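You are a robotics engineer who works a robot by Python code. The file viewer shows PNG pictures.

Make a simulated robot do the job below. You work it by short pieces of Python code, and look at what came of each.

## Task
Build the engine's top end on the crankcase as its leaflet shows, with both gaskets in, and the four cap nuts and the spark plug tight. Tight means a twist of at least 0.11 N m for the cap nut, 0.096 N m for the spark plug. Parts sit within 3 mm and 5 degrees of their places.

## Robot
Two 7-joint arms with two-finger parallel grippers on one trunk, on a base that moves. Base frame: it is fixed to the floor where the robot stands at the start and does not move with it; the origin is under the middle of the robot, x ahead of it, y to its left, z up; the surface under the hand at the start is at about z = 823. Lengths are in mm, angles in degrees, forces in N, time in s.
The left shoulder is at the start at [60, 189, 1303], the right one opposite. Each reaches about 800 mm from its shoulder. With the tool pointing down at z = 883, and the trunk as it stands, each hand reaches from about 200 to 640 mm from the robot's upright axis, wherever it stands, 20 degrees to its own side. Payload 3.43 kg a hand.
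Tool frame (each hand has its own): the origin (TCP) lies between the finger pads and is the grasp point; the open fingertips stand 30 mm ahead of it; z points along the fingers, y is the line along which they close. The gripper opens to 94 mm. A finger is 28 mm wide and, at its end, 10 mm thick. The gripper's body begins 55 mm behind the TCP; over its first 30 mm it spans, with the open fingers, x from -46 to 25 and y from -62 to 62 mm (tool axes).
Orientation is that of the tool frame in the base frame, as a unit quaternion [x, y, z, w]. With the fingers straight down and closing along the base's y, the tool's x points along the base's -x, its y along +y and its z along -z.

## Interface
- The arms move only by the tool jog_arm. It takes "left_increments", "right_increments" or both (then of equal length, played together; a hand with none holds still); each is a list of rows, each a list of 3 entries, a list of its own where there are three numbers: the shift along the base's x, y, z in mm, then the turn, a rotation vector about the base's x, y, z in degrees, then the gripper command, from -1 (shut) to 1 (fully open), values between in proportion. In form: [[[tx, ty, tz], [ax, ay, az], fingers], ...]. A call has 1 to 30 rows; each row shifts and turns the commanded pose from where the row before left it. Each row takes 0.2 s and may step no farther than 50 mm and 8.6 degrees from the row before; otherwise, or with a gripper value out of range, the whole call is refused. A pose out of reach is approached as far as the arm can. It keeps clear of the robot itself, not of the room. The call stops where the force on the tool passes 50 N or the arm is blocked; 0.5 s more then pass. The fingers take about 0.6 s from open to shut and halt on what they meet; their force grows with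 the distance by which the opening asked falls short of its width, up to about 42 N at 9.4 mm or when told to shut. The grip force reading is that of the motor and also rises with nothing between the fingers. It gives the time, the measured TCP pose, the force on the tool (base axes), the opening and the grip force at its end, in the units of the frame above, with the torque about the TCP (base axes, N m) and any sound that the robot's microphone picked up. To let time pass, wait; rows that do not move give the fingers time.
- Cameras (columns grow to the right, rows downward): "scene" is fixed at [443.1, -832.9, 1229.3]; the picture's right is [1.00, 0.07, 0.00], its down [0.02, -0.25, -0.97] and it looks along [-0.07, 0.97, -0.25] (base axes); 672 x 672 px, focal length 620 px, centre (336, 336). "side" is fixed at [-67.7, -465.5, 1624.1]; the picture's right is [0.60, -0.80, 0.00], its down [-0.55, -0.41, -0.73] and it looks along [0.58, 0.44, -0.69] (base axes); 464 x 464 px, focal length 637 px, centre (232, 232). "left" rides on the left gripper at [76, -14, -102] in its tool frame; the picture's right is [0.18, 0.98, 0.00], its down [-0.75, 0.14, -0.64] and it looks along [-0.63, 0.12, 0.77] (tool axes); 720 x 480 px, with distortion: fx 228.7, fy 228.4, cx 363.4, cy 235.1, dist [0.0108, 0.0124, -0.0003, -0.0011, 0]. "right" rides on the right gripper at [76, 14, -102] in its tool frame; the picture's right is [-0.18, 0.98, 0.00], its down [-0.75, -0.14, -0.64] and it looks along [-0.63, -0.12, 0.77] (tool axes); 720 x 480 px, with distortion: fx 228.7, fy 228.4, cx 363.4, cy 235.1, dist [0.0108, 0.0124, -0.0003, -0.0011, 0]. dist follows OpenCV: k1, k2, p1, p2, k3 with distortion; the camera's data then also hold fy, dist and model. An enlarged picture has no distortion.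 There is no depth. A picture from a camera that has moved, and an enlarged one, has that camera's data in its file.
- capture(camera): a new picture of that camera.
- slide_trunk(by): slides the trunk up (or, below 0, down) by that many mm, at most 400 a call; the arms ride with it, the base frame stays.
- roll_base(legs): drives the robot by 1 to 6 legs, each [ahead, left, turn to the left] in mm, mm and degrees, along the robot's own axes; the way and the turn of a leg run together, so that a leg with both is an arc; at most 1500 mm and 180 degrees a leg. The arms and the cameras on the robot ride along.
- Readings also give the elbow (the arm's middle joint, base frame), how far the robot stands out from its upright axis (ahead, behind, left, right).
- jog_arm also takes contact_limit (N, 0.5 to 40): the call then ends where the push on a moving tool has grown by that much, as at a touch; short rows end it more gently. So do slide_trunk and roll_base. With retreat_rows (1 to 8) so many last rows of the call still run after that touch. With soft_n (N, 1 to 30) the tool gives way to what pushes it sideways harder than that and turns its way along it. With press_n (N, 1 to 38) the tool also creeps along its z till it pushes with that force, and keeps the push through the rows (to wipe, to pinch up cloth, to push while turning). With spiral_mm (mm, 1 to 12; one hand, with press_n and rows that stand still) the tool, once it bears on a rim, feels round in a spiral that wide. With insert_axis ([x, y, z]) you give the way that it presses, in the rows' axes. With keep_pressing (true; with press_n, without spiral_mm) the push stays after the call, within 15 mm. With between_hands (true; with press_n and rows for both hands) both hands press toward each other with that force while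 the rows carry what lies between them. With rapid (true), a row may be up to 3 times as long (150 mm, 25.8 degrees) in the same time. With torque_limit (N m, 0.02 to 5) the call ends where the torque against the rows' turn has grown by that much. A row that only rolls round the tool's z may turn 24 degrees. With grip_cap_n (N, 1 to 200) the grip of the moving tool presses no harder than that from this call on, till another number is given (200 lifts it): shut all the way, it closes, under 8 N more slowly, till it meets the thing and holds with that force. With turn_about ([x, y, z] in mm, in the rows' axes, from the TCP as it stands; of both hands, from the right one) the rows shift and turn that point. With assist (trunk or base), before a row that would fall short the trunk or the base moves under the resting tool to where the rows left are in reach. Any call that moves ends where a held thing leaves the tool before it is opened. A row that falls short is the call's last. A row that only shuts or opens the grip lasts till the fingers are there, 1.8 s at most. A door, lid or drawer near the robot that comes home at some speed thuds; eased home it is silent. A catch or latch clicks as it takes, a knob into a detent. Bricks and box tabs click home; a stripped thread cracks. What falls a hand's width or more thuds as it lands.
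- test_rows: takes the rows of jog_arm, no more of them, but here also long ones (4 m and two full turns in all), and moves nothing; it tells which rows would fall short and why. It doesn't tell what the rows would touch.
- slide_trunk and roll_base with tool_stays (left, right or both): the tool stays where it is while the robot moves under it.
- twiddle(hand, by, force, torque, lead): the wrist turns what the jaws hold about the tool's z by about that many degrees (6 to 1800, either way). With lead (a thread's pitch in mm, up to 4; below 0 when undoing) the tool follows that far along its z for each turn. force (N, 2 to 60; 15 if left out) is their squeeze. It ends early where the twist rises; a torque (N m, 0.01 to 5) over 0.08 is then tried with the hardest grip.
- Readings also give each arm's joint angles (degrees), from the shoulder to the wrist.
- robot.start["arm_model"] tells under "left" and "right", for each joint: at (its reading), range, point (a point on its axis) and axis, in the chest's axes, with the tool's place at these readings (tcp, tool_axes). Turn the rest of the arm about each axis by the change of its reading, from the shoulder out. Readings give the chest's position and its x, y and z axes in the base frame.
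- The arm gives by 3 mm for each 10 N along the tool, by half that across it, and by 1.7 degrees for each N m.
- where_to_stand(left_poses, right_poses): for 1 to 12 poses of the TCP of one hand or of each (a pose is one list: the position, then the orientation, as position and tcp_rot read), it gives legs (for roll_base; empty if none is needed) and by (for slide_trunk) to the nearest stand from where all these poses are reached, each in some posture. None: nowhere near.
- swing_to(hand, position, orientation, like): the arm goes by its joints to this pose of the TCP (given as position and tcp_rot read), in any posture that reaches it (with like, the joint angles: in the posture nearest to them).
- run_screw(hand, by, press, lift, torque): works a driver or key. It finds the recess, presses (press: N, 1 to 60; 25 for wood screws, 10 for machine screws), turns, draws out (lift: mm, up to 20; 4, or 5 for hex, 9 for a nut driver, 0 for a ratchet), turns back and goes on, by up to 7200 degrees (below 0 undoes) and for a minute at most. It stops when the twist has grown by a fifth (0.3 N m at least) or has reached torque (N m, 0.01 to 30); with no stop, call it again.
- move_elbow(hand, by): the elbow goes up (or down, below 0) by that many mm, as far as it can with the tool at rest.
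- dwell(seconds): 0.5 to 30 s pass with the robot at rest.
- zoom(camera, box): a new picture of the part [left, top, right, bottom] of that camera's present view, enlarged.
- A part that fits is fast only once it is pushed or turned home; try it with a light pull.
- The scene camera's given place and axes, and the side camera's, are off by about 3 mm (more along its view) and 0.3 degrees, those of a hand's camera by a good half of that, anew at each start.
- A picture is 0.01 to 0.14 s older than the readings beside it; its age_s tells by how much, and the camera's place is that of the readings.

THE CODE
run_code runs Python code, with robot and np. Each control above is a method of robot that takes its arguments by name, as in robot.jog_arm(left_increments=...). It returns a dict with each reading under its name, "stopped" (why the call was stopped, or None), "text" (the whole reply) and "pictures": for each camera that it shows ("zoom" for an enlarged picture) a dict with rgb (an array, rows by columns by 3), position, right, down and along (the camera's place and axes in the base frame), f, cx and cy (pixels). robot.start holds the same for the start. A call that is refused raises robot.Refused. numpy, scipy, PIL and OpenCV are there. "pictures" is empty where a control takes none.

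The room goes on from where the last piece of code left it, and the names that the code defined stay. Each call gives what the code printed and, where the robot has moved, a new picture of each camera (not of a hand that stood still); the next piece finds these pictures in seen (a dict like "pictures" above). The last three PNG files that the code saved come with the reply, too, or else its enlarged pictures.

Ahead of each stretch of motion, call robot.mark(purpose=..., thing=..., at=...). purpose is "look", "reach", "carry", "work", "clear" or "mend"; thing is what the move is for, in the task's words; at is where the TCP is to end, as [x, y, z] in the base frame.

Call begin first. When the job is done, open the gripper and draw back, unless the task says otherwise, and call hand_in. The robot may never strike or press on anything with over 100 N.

Request:
begin()

```text
The code runs in /workdir/runs/start0.
time_s: 0.0
left_position: [278.0, 69.8, 1260.3]
left_tcp_rot: [0.0, 1.0, 0.001, 0.0]
left_wrist_force: [-0.8, 0.5, -0.1]
left_ft_torque: [-0.01, -0.01, 0.02]
left_finger_gap: 93.9
left_finger_force: 0.0
left_joint angles: [-28.6, -6.8, 8.6, 129.4, 0.0, 48.8, 28.6]
left_elbow: [77.1, 177.1, 1620.0]
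right_position: [327.8, -251.6, 1254.6]
right_tcp_rot: [0.0, 1.0, 0.0, 0.0]
right_wrist_force: [-0.3, -0.1, 0.0]
right_ft_torque: [-0.01, 0.01, 0.05]
right_finger_gap: 93.9
right_finger_force: 0.2
right_joint angles: [13.1, -3.1, 11.6, 123.1, 0.0, 48.4, -13.1]
right_elbow: [107.0, -201.5, 1612.9]
trunk travel left (down, up): [-875.0, 115.0]
robot x, y, heading: [0.9, -0.7, -0.0]
stands out: [376.0, 230.0, 277.0, 314.0]
chest position: [0.1, 0.6, 1303.1]
chest axes: [[1.0, 0.0, -0.0005], [0.0, 1.0, 0.0004], [0.0005, -0.0004, 1.0]]
at 0 s; pictures: scene, right, left, side
```

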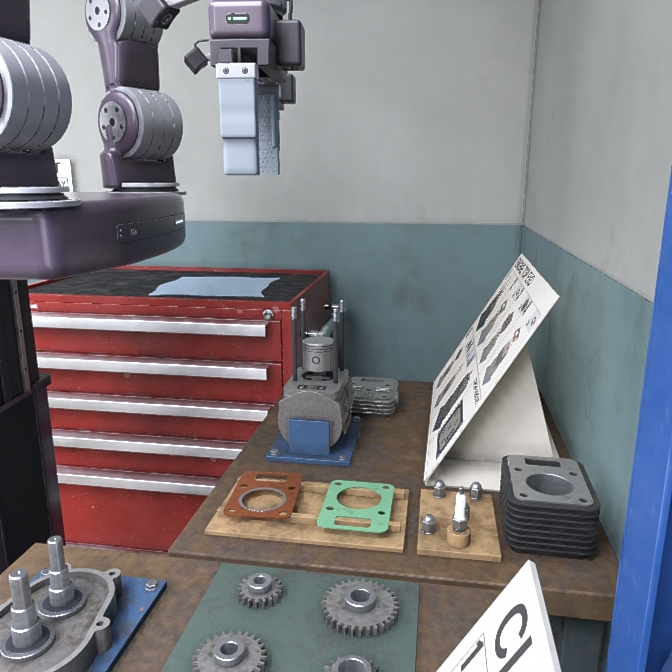

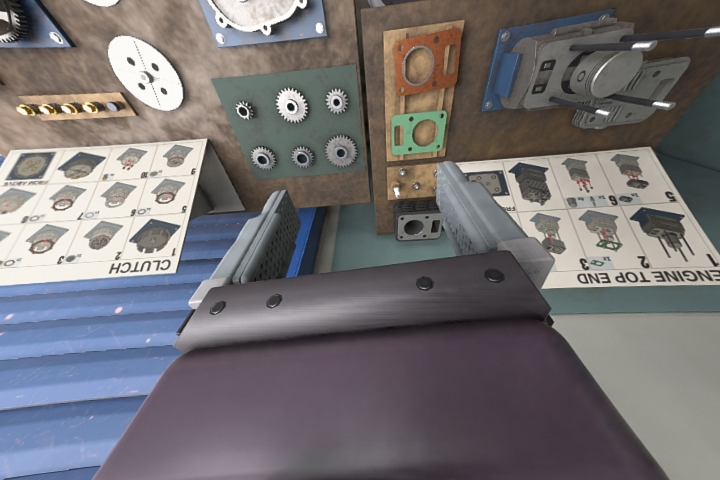

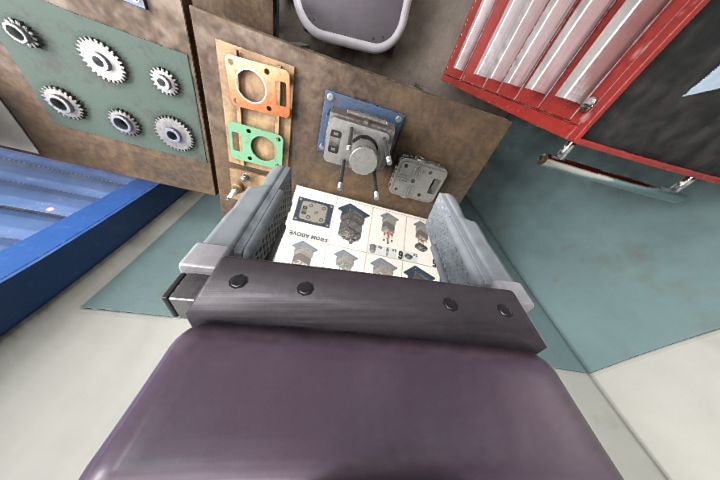

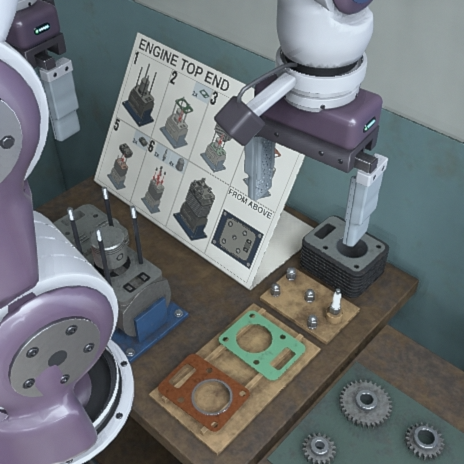

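```python
from PIL import Image
import cv2, json
print(robot.start.keys())
print(robot.start['arm_model'])
for k,v in robot.start['pictures'].items():
    print(k,{a:b for a,b in v.items() if a!='rgb'})
def save(p,name,scale=1):
    im=Image.fromarray(p['rgb'] if isinstance(p,dict) else p)
    if scale!=1: im=im.resize((int(im.width*scale),int(im.height*scale)),Image.LANCZOS)
    im.save(name)
z=robot.zoom(camera='side',box=[90,25,310,295]); save(z['pictures']['zoom'],'a.png'); print(z['pictures']['zoom']['rgb'].shape, z['text'])
z=robot.zoom(camera='right',box=[450,140,720,300]); save(z['pictures']['zoom'],'b.png')
z=robot.zoom(camera='left',box=[265,175,445,290]); save(z['pictures']['zoom'],'c.png')
```

```text
dict_keys(['stopped', 'text', 'time_s', 'left_position', 'left_tcp_rot', 'left_wrist_force', 'left_ft_torque', 'left_finger_gap', 'left_finger_force', 'left_joint angles', 'left_elbow', 'right_position', 'right_tcp_rot', 'right_wrist_force', 'right_ft_torque', 'right_finger_gap', 'right_finger_force', 'right_joint angles', 'right_elbow', 'trunk travel left (down, up)', 'robot x, y, heading', 'stands out', 'chest position', 'chest axes', 'pictures', 'arm_model'])
{'left': {'at': [-28.56, -6.82, 8.63, 129.45, 0.0, 48.76, 28.55], 'range': [[-129.0, 129.0], [-18.0, 155.0], [-26.0, 95.0], [2.0, 147.0], [-164.0, 164.0], [-115.0, 55.0], [-172.0, 172.0]], 'point': [[59.4, 189.3, -99.6], [59.4, 189.3, 0.4], [42.7, 198.4, 158.0], [77.5, 179.5, 315.6], [154.7, 137.4, 284.7], [276.2, 71.3, 163.5], [276.3, 71.2, 93.5]], 'axis': [[-0.0005, 0.0004, 1.0], [0.478, 0.8783, -0.0001], [0.478, 0.8783, -0.0001], [0.478, 0.8783, -0.0001], [-0.6607, 0.3596, 0.6589], [0.478, 0.8783, -0.0001], [-0.0004, 0.0003, 1.0]], 'slides': [False, False, False, False, False, False, False], 'tcp': [276.3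, 71.2, -41.5], 'tool_axes': [[-1.0, 0.0001, -0.0004], [0.0001, 1.0, -0.0003], [0.0004, -0.0003, -1.0]]}, 'right': {'at': [13.1, -3.05, 11.56, 123.1, -0.01, 48.38, -13.1], 'range': [[-129.0, 129.0], [-18.0, 155.0], [-26.0, 95.0], [2.0, 147.0], [-164.0, 164.0], [-115.0, 55.0], [-172.0, 172.0]], 'point': [[59.4, -188.4, -99.5], [59.4, -188.4, 0.5], [51.0, -186.4, 159.0], [107.3, -199.4, 310.9], [192.7, -219.3, 279.4], [326.7, -250.6, 157.4], [326.8, -250.6, 87.4]], 'axis': [[0.0005, -0.0004, -1.0], [0.2267, 0.974, -0.0002], [0.2267, 0.974, -0.0002], [0.2267, 0.974, -0.0002], [0.7285, -0.1697, -0.6636], [0.2266, 0.974, -0.0003], [0.0006, -0.0005, -1.0]], 'slides': [False, False, False, False, False, False, False], 'tcp': [326.9, -250.7, -47.6], 'tool_axes': [[-1.0, -0.0001, -0.0006], [-0.0001, 1.0, -0.0005], [0.0006, -0.0005, -1.0]]}}
scene {'position': array([ 443.1, -832.9, 1229.3]), 'right': array([0.9975, 0.0703, 0.    ]), 'down': array([ 0.0176, -0.25  , -0.9681]), 'along': array([-0.0681,  0.9657, -0.2507]), 'f': 620.2, 'cx': 336.0, 'cy': 336.0, 'age_s': 0.019}
right {'position': array([ 251.7, -237. , 1356.6]), 'right': array([0.1832, 0.983 , 0.    ]), 'down': array([ 0.7529, -0.1404,  0.643 ]), 'along': array([ 0.6321, -0.1179, -0.7659]), 'f': 228.7, 'cx': 363.4, 'cy': 235.1, 'fy': 228.4, 'dist': array([ 0.0108,  0.0124, -0.0003, -0.0011,  0.    ]), 'model': 'radial', 'age_s': 0.021}
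left {'position': array([ 201.1,   55.8, 1362.9]), 'right': array([-1.845e-01,  9.828e-01,  7.000e-04]), 'down': array([0.7542, 0.1411, 0.6413]), 'along': array([ 0.6302,  0.1189, -0.7673]), 'f': 228.7, 'cx': 363.4, 'cy': 235.1, 'fy': 228.4, 'dist': array([ 0.0108,  0.0124, -0.0003, -0.0011,  0.    ]), 'model': 'radial', 'age_s': 0.018}
side {'position': array([ -67.7, -465.5, 1624.1]), 'right': array([ 0.6003, -0.7998,  0.    ]), 'down': array([-0.5505, -0.4132, -0.7254]), 'along': array([ 0.5802,  0.4355, -0.6883]), 'f': 637.4, 'cx': 232.0, 'cy': 232.0, 'age_s': 0.036}
(464, 464, 3) 1.72 times; it has an f, cx and cy of its own
at 0 s; pictures: a.png, b.png, c.png
```

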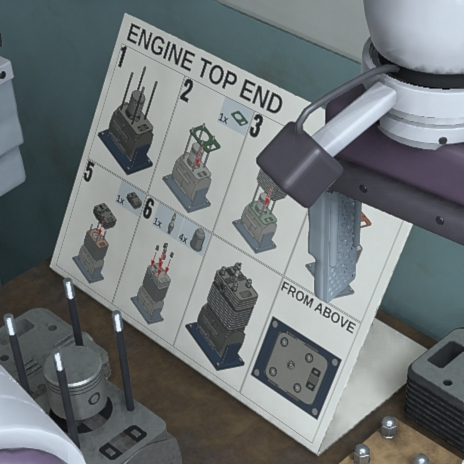

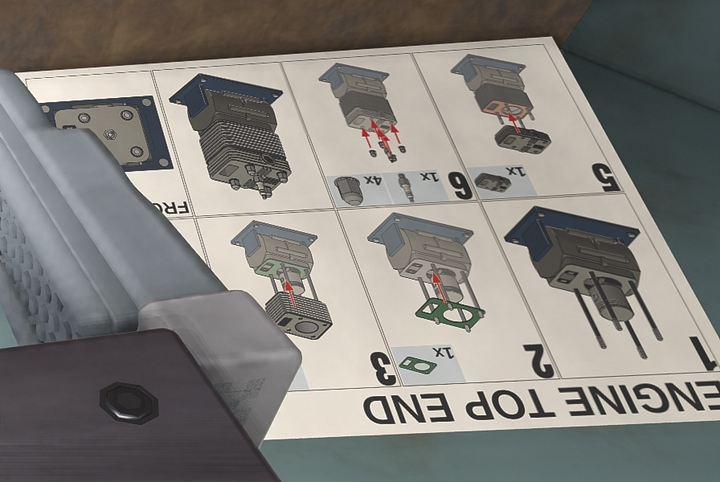

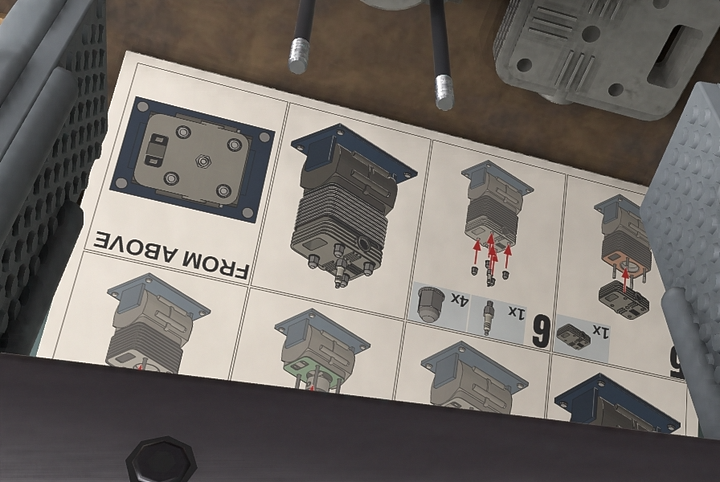

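```python
def Z(cam,box,name=None,rot=False,scale=1):
    z=robot.zoom(camera=cam,box=box)['pictures']['zoom']
    if name:
        save(z['rgb'][::-1,::-1].copy() if rot else z['rgb'],name,scale)
    return z
Z('right',[520,205,640,285],'a.png',True,1.5)
Z('right',[545,148,665,228],'b.png',True,1.5)
Z('left',[285,185,375,245],'c.png',True,1.5)
```

```text
at 0 s; pictures: a.png, b.png, c.png
```

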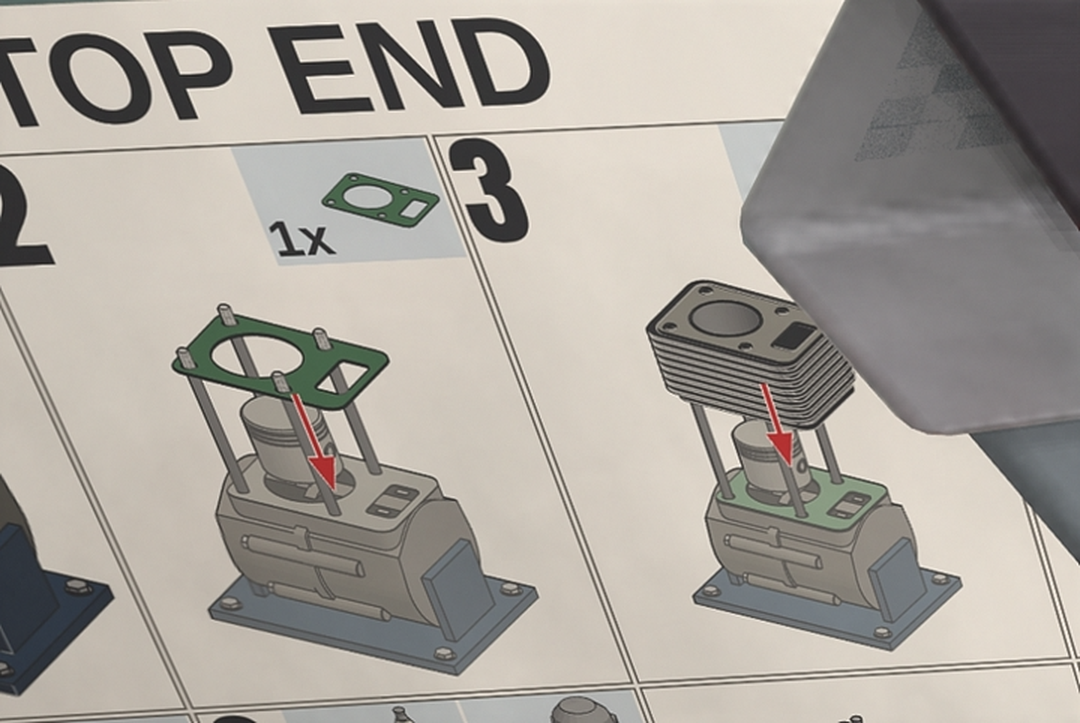

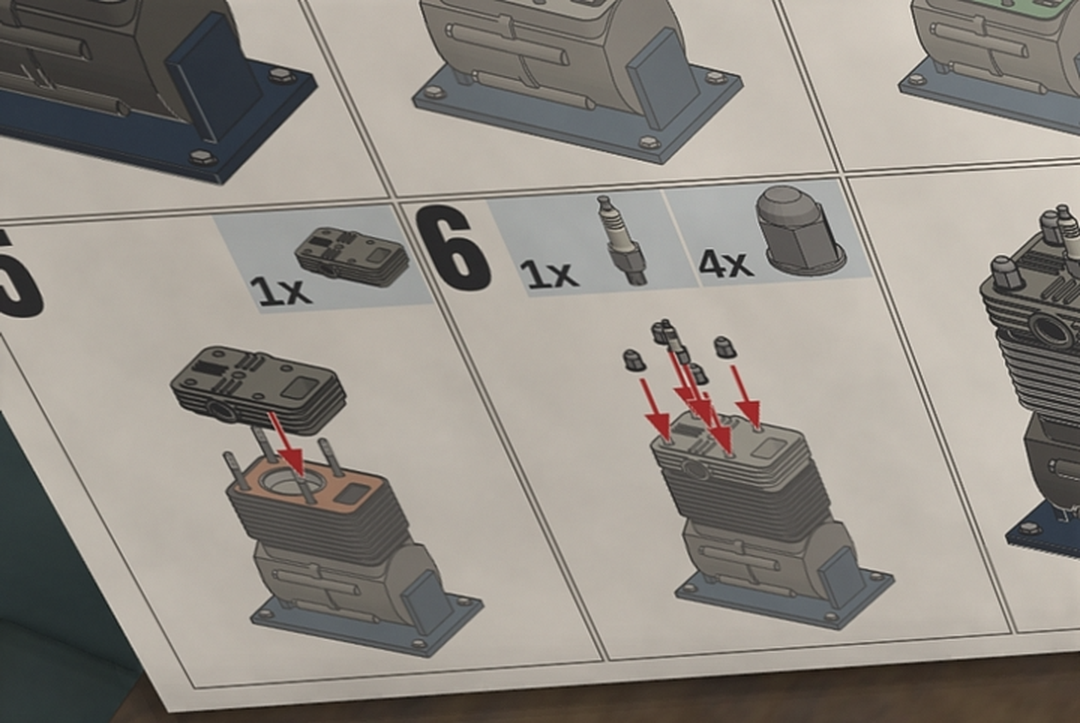

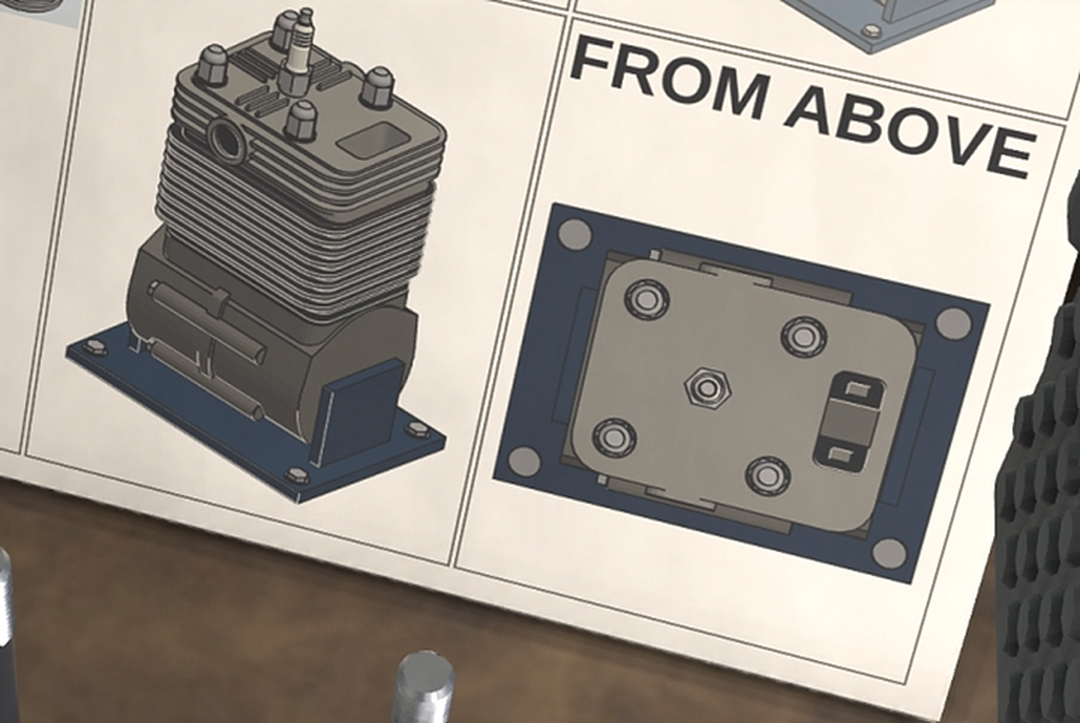

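```python
Z('left',[310,85,460,210],'a.png',False,1.5)
Z('left',[200,35,320,205],'b.png',False,1.5)
Z('right',[365,150,475,245],'c.png',False,1.5)
```

```text
at 0 s; pictures: a.png, b.png, c.png
```

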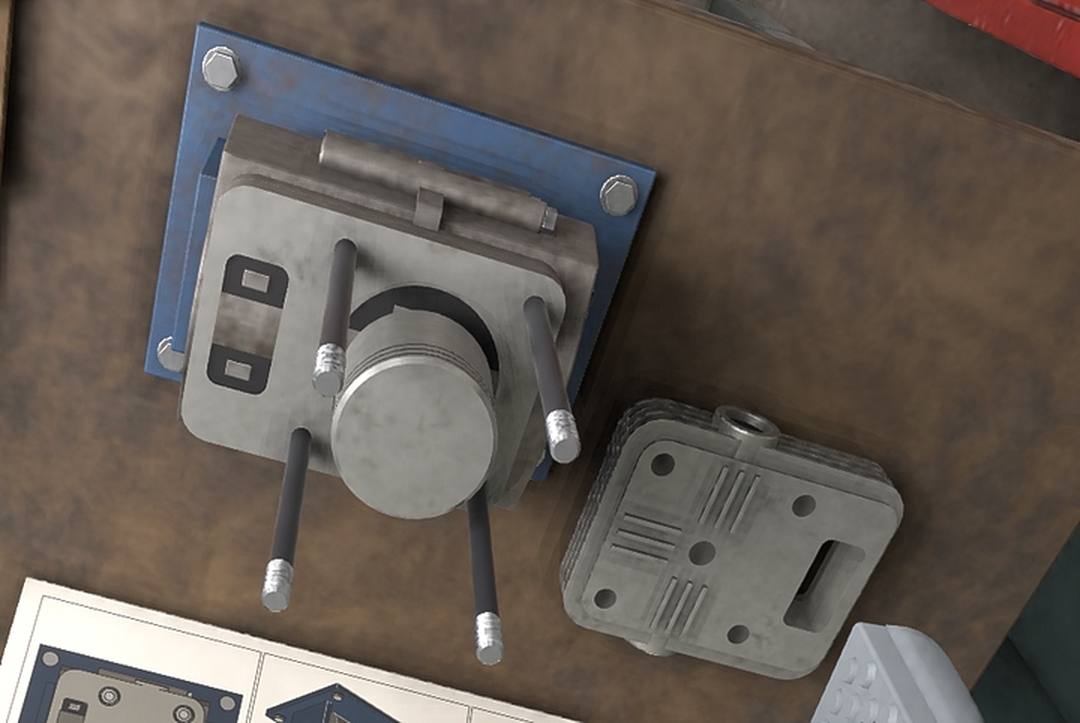

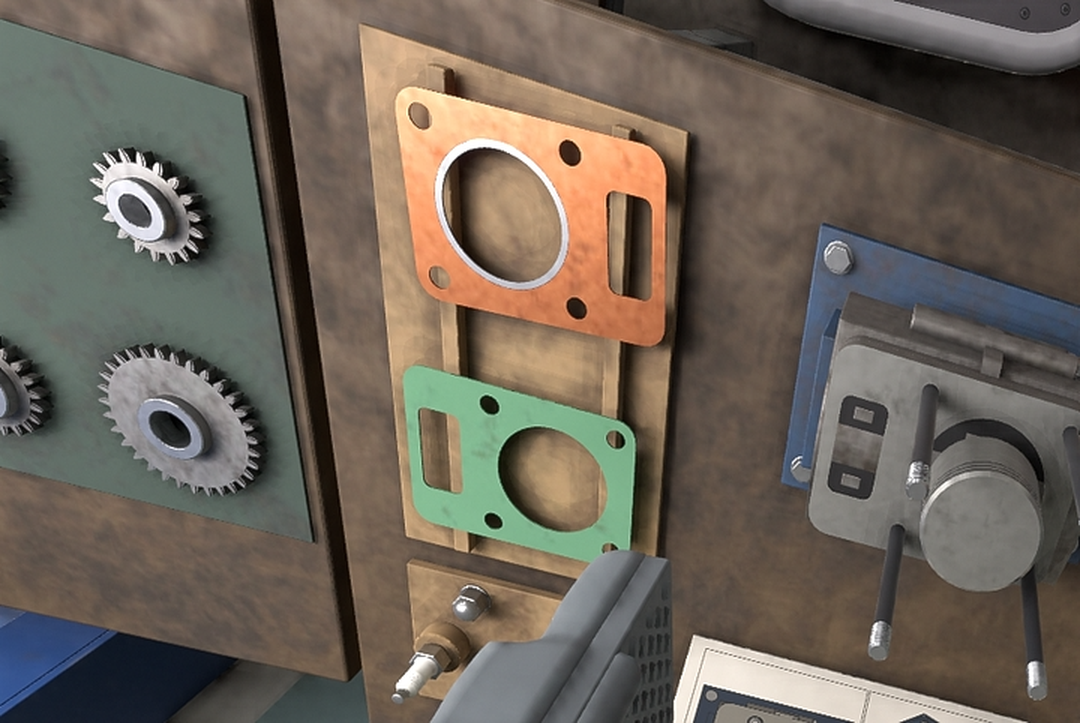

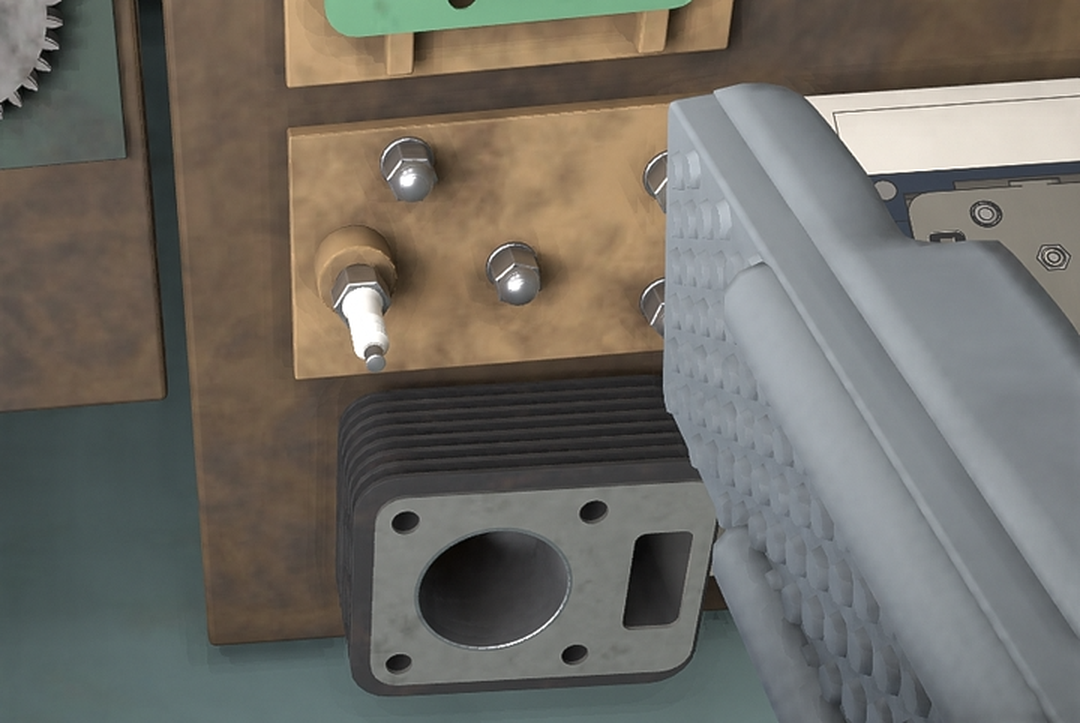

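```python
Z('scene',[250,290,420,470],'a.png',False,1.5)
Z('scene',[200,410,420,630],'b.png',False,1.5)
Z('scene',[410,410,610,610],'c.png',False,1.5)
```

```text
at 0 s; pictures: a.png, b.png, c.png
```

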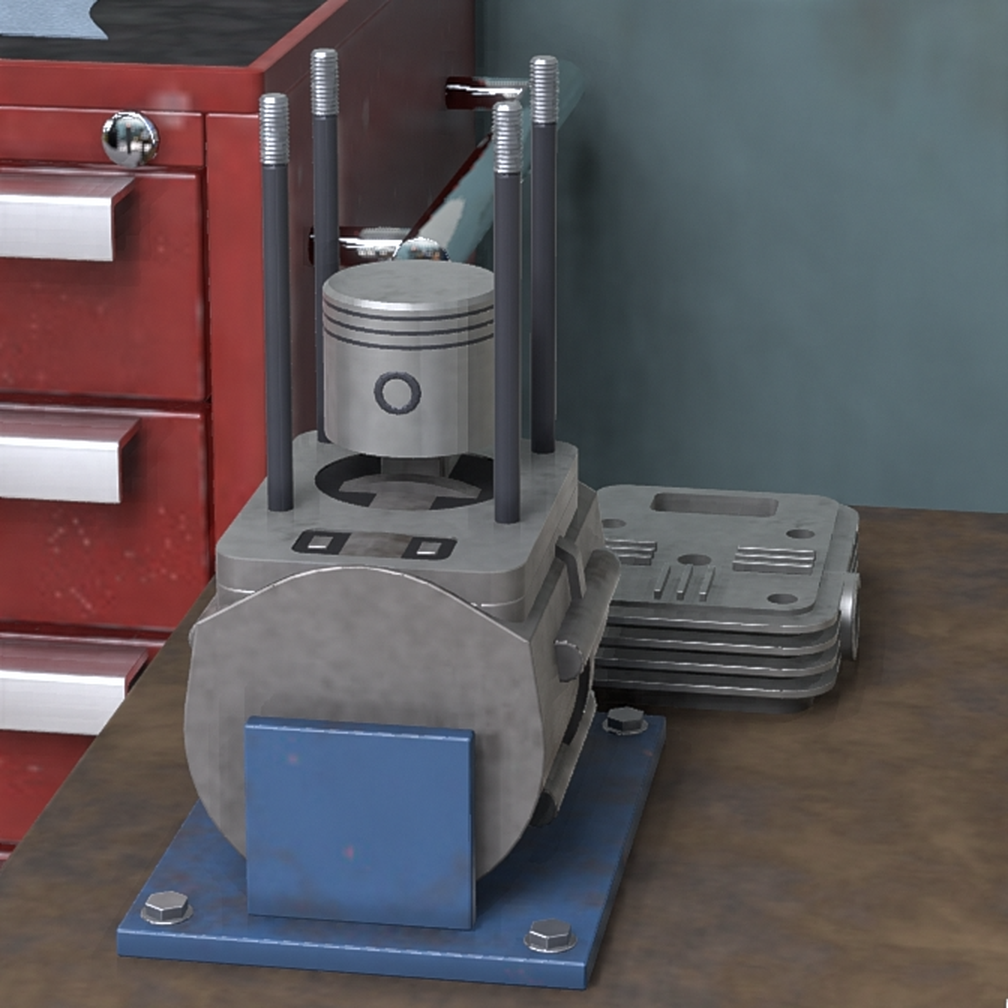

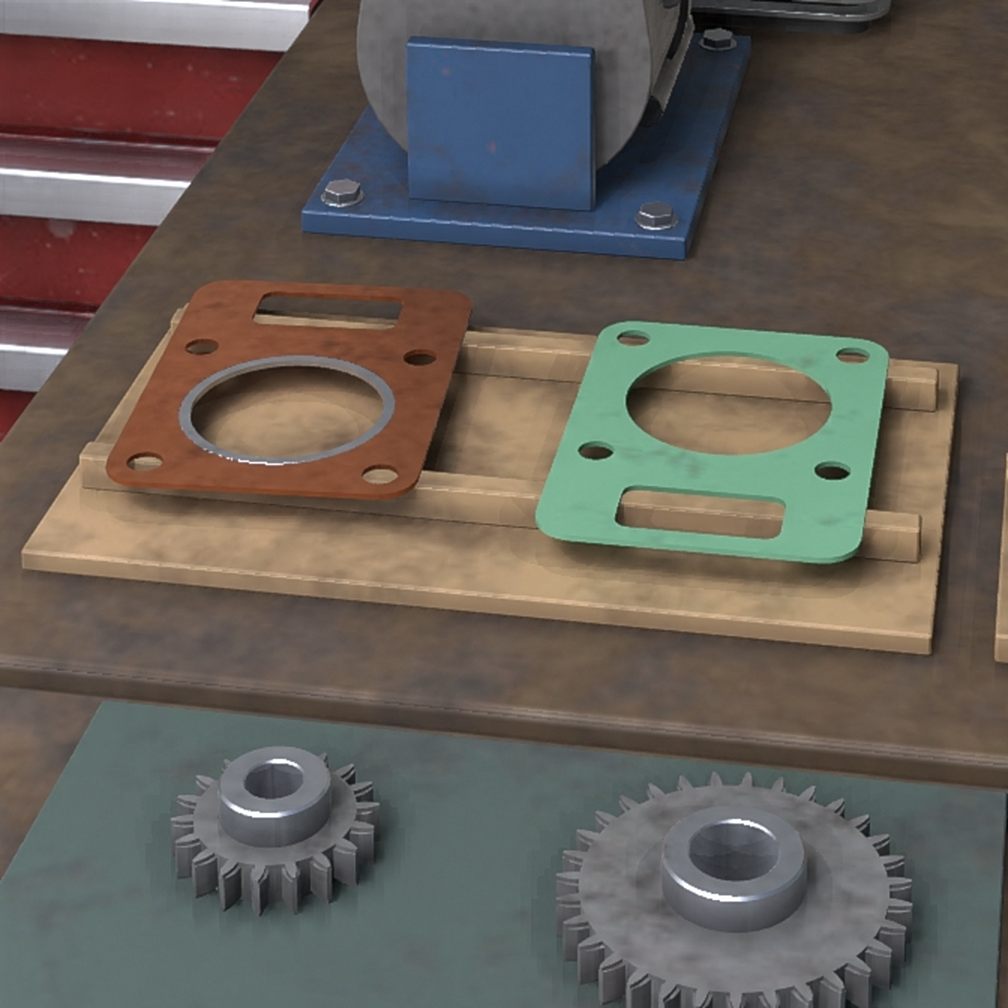

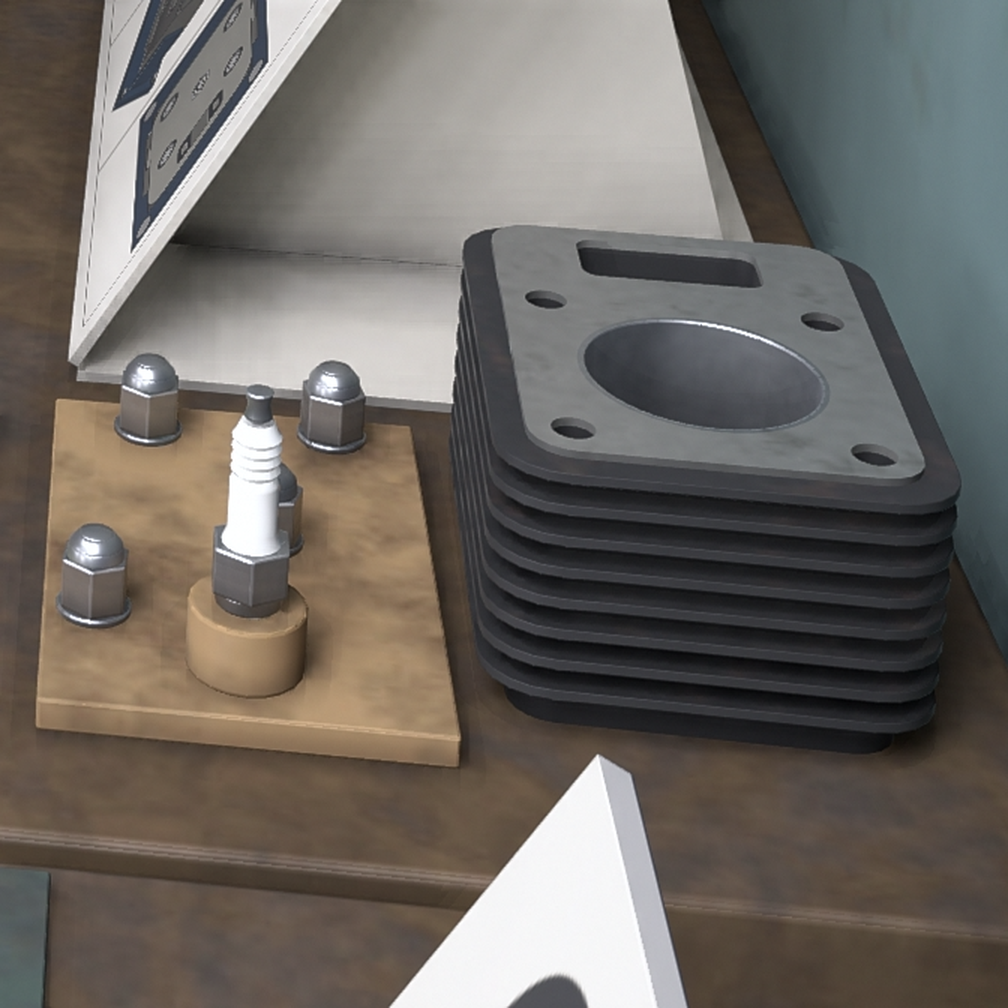

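```python
from scipy.spatial.transform import Rotation as Rot
from scipy.optimize import least_squares
np.set_printoptions(precision=2,suppress=True,linewidth=160)
def camR(p): return np.array([p['right'],p['down'],p['along']],float)
def ray(p,uv):
    u,v=uv
    fy=p.get('fy',p['f'])
    if 'dist' in p and p.get('dist') is not None:
        K=np.array([[p['f'],0,p['cx']],[0,fy,p['cy']],[0,0,1]])
        x,y=cv2.undistortPoints(np.array([[[u,v]]],float),K,np.array(p['dist'],float))[0,0]
    else:
        x=(u-p['cx'])/p['f']; y=(v-p['cy'])/fy
    d=camR(p).T@np.array([x,y,1.]); return np.array(p['position'],float), d/np.linalg.norm(d)
def proj(p,X):
    X=np.atleast_2d(np.array(X,float)); c=(X-p['position'])@camR(p).T
    x=c[:,0]/c[:,2]; y=c[:,1]/c[:,2]
    if 'dist' in p and p.get('dist') is not None:
        k1,k2,p1,p2,k3=p['dist']; r2=x*x+y*y; s=1+k1*r2+k2*r2*r2+k3*r2**3
        x,y=x*s+2*p1*x*y+p2*(r2+2*x*x), y*s+p1*(r2+2*y*y)+2*p2*x*y
    return np.stack([p['f']*x+p['cx'],p.get('fy',p['f'])*y+p['cy']],1)
def onz(p,uv,z):
    o,d=ray(p,uv); return o+d*(z-o[2])/d[2]
def tri(obs):
    A=np.zeros((3,3));b=np.zeros(3);rs=[]
    for p,uv in obs:
        o,d=ray(p,uv); M=np.eye(3)-np.outer(d,d); A+=M;b+=M@o; rs.append((o,M))
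    X=np.linalg.solve(A,b); return X,np.array([np.linalg.norm(M@(X-o)) for o,M in rs])
L1=Z('left',[310,85,460,210]); L2=Z('left',[200,35,320,205]); R1=Z('right',[365,150,475,245])
S1=Z('scene',[250,290,420,470]); S2=Z('scene',[200,410,420,630]); S3=Z('scene',[410,410,610,610])
for p in (L1,R1,S1): print({a:b for a,b in p.items() if a!='rgb'},p['rgb'].shape)
R2=Z('right',[550,5,720,130],'a.png',False,1.5)
R3=Z('right',[375,15,475,170],'b.png',False,1.5)
D1=Z('side',[40,190,200,370],'c.png',False,2)
```

```text
{'position': array([ 201.1,   55.8, 1362.9]), 'right': array([-0.18,  0.98,  0.  ]), 'down': array([0.75, 0.14, 0.64]), 'along': array([ 0.63,  0.12, -0.77]), 'f': 888.7, 'cx': 275.9, 'cy': 579.6, 'age_s': 0.018} (482, 720, 3)
{'position': array([ 251.7, -237. , 1356.6]), 'right': array([0.18, 0.98, 0.  ]), 'down': array([ 0.75, -0.14,  0.64]), 'along': array([ 0.63, -0.12, -0.77]), 'f': 1161.3, 'cx': 72.9, 'cy': 431.8, 'age_s': 0.021} (482, 720, 3)
{'position': array([ 443.1, -832.9, 1229.3]), 'right': array([1.  , 0.07, 0.  ]), 'down': array([ 0.02, -0.25, -0.97]), 'along': array([-0.07,  0.97, -0.25]), 'f': 2315.3, 'cx': 339.7, 'cy': 171.7, 'age_s': 0.019} (672, 672, 3)
at 0 s; pictures: a.png, b.png, c.png
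```

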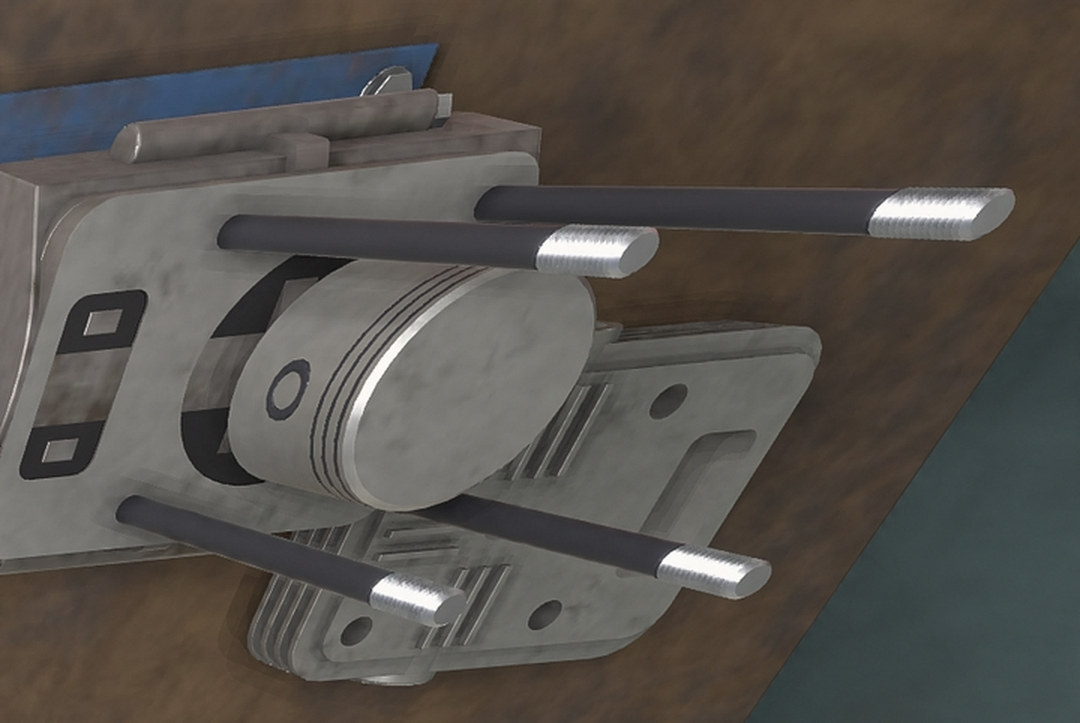

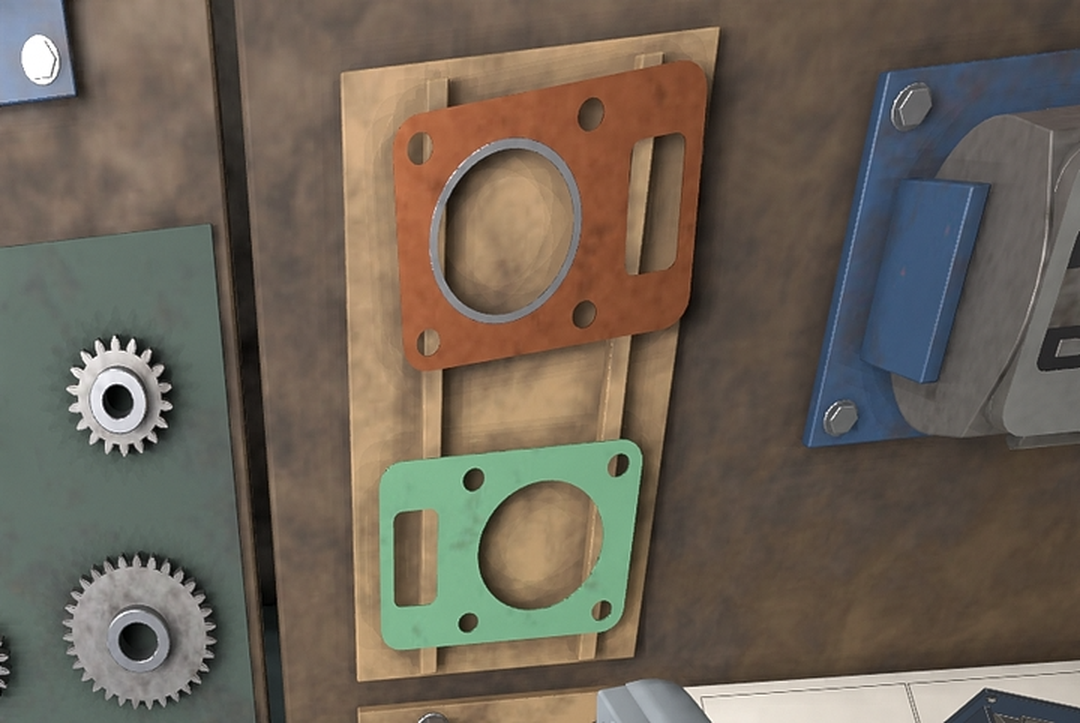

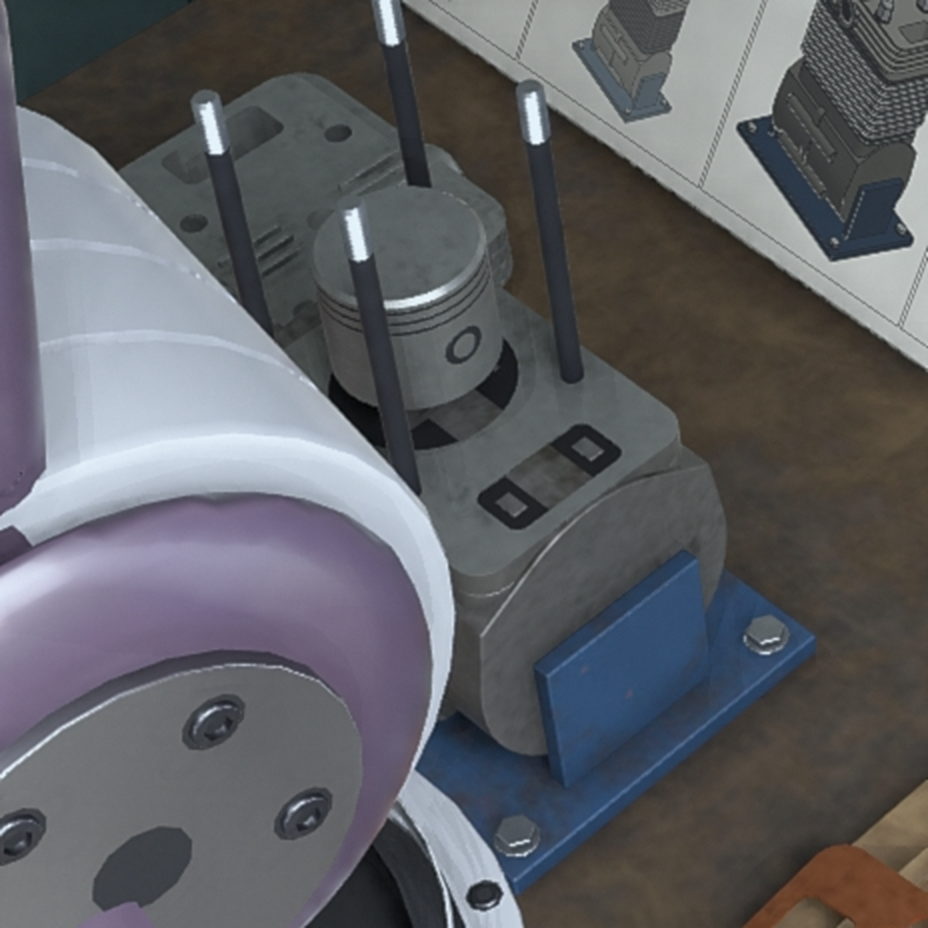

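```python
def s(uv,k=1.5): return ((uv[0]+.5)/k-.5,(uv[1]+.5)/k-.5)
pts={
'Atop':[(L1,s((328,381))),(R2,s((640,252))),(S1,s((274,98))),(D1,s((352,205),2))],
'Btop':[(L1,s((566,449))),(R2,s((993,213))),(S1,s((324,53))),(D1,s((205,98),2))],
'Ctop':[(L1,s((276,599))),(R2,s((451,607))),(S1,s((508,105))),(D1,s((530,88),2))],
'Dtop':[(L1,s((489,653))),(R2,s((754,579))),(S1,s((544,60)))],
'Abase':[(L1,s((345,249))),(R2,s((234,232))),(S1,s((280,507)))],
'Cbase':[(L1,s((301,437))),(R2,s((131,510))),(S1,s((507,518))),(D1,s((571,376),2))],
'piston':[(L1,s((414,440))),(R2,s((476,386))),(S1,s((411,284))),(D1,s((400,243),2))],
'g1':[(L2,s((489,404))),(R3,s((473,479))),(S2,s((596,451)))],
'g2':[(L2,s((615,439))),(R3,s((618,464))),(S2,s((633,338)))],
'g3':[(L2,s((493,520))),(R3,s((468,622))),(S2,s((832,470)))],
'g4':[(R3,s((601,610))),(S2,s((852,355)))],
'c1':[(L2,s((419,115))),(R3,s((420,147))),(S2,s((144,461)))],
'c2':[(L2,s((570,152))),(R3,s((591,113))),(S2,s((201,346)))],
'c3':[(L2,s((438,277))),(R3,s((428,342))),(S2,s((379,474)))],
'c4':[(L2,s((576,308))),(R3,s((584,314))),(S2,s((420,358)))],
'b1':[(R1,s((405,521))),(S3,s((573,428)))],
'b2':[(R1,s((593,511))),(S3,s((545,299)))],
'b3':[(R1,s((398,662))),(S3,s((874,454)))],
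'b4':[(R1,s((574,654))),(S3,s((821,322)))],
'h2':[(L1,s((803,505))),(R2,s((668,401))),(S1,s((611,524))),(D1,s((194,223),2))],
'h3':[(L1,s((604,598))),(R2,s((356,631))),(S1,s((782,598)))],
'h4':[(L1,s((738,634))),(R2,s((544,615))),(S1,s((800,534))),(D1,s((338,133),2))],
'hc':[(L1,s((701,552))),(S1,s((694,559)))],
'n1':[(R1,s((410,183))),(S3,s((96,535)))],
'plugtop':[(R1,s((375,362))),(S3,s((259,390)))],
}
P={}
for k,o in pts.items():
    X,r=tri(o); P[k]=X; s2=''
    if len(o)>2 and o[1][0] in (R2,R3) if False else (len(o)>2): s2=tri(o[:2])
    print(k,X,r,s2)
```

```text
Atop [ 319.44   53.92 1039.59] [3.1  1.29 1.94 3.87] (array([ 319.76,   56.9 , 1035.63]), array([0.68, 0.68]))
Btop [ 325.03  114.88 1040.04] [2.97 1.58 1.59 3.54] (array([ 325.49,  118.5 , 1035.72]), array([0.82, 0.82]))
Ctop [ 380.83   48.69 1039.36] [3.04 1.76 2.08 3.83] (array([ 381.46,   51.48, 1035.21]), array([0.7, 0.7]))
Dtop [ 385.62  110.93 1039.65] [0.94 1.92 1.45] (array([ 386.84,  112.35, 1036.17]), array([0.6, 0.6]))
Abase [318.65  55.44 926.84] [1.38 1.77 1.1 ] (array([319.94,  56.65, 922.14]), array([0.49, 0.49]))
Cbase [381.02  48.48 926.98] [2.8  1.02 1.62 3.53] (array([381.93,  51.1 , 922.12]), array([0.37, 0.37]))
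piston [352.62  81.4  983.18] [3.06 1.8  1.39 4.67] (array([352.56,  84.51, 979.57]), array([0.84, 0.84]))
g1 [ 388.9  -160.8   838.48] [1.56 1.67 0.79] (array([ 390.64, -161.54,  833.34]), array([0.8, 0.8]))
g2 [394.42 -99.31 839.01] [1.49 1.72 0.75] (array([396.03, -99.52, 834.18]), array([0.9, 0.9]))
g3 [ 450.59 -166.28  838.44] [1.33 1.74 0.82] (array([ 452.66, -167.13,  833.2 ]), array([0.64, 0.64]))
g4 [ 455.62 -107.04  840.58] [0.68 0.68] 
c1 [ 272.31 -174.73  839.18] [2.08 1.11 1.64] (array([ 273.41, -175.19,  835.31]), array([1.03, 1.03]))
c2 [ 273.94 -112.79  839.3 ] [2.07 1.47 1.62] (array([ 275.12, -112.95,  834.37]), array([0.92, 0.92]))
c3 [ 334.31 -176.5   839.04] [1.89 1.23 1.26] (array([ 335.69, -177.07,  835.1 ]), array([1.03, 1.03]))
c4 [ 336.1  -114.55  838.94] [1.69 1.41 1.08] (array([ 337.47, -114.77,  834.53]), array([0.86, 0.86]))
b1 [ 604.55 -202.69  887.74] [1.57 1.57] 
b2 [ 611.41 -141.45  888.19] [1.49 1.49] 
b3 [ 666.37 -209.8   887.58] [1.89 1.89] 
b4 [ 673.35 -148.48  887.89] [1.58 1.58] 
h2 [400.67 249.58 857.93] [3.1  1.42 0.82 4.11] (array([401.45, 254.75, 851.73]), array([0.33, 0.33]))
h3 [455.3  184.67 856.7 ] [0.95 1.67 1.24] (array([457.02, 186.71, 851.86]), array([0.3, 0.3]))
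h4 [462.25 244.06 857.45] [3.21 1.55 1.02 4.22] (array([463.6 , 249.15, 851.06]), array([0.25, 0.25]))
hc [427.4  219.03 857.55] [0.6 0.6] 
n1 [ 503.64 -188.48  849.26] [1.4 1.4] 
plugtop [ 535.82 -207.83  897.35] [1.23 1.23]
at 0 s; pictures: none, as the robot has not moved
```

```python
D2=Z('side',[140,295,320,464],'a.png',False,2)
D3=Z('side',[255,205,400,350],'b.png',False,2)
L3=Z('left',[380,148,456,205],'c.png',False,1.5)
```

```text
at 0 s; pictures: a.png, b.png, c.png
```

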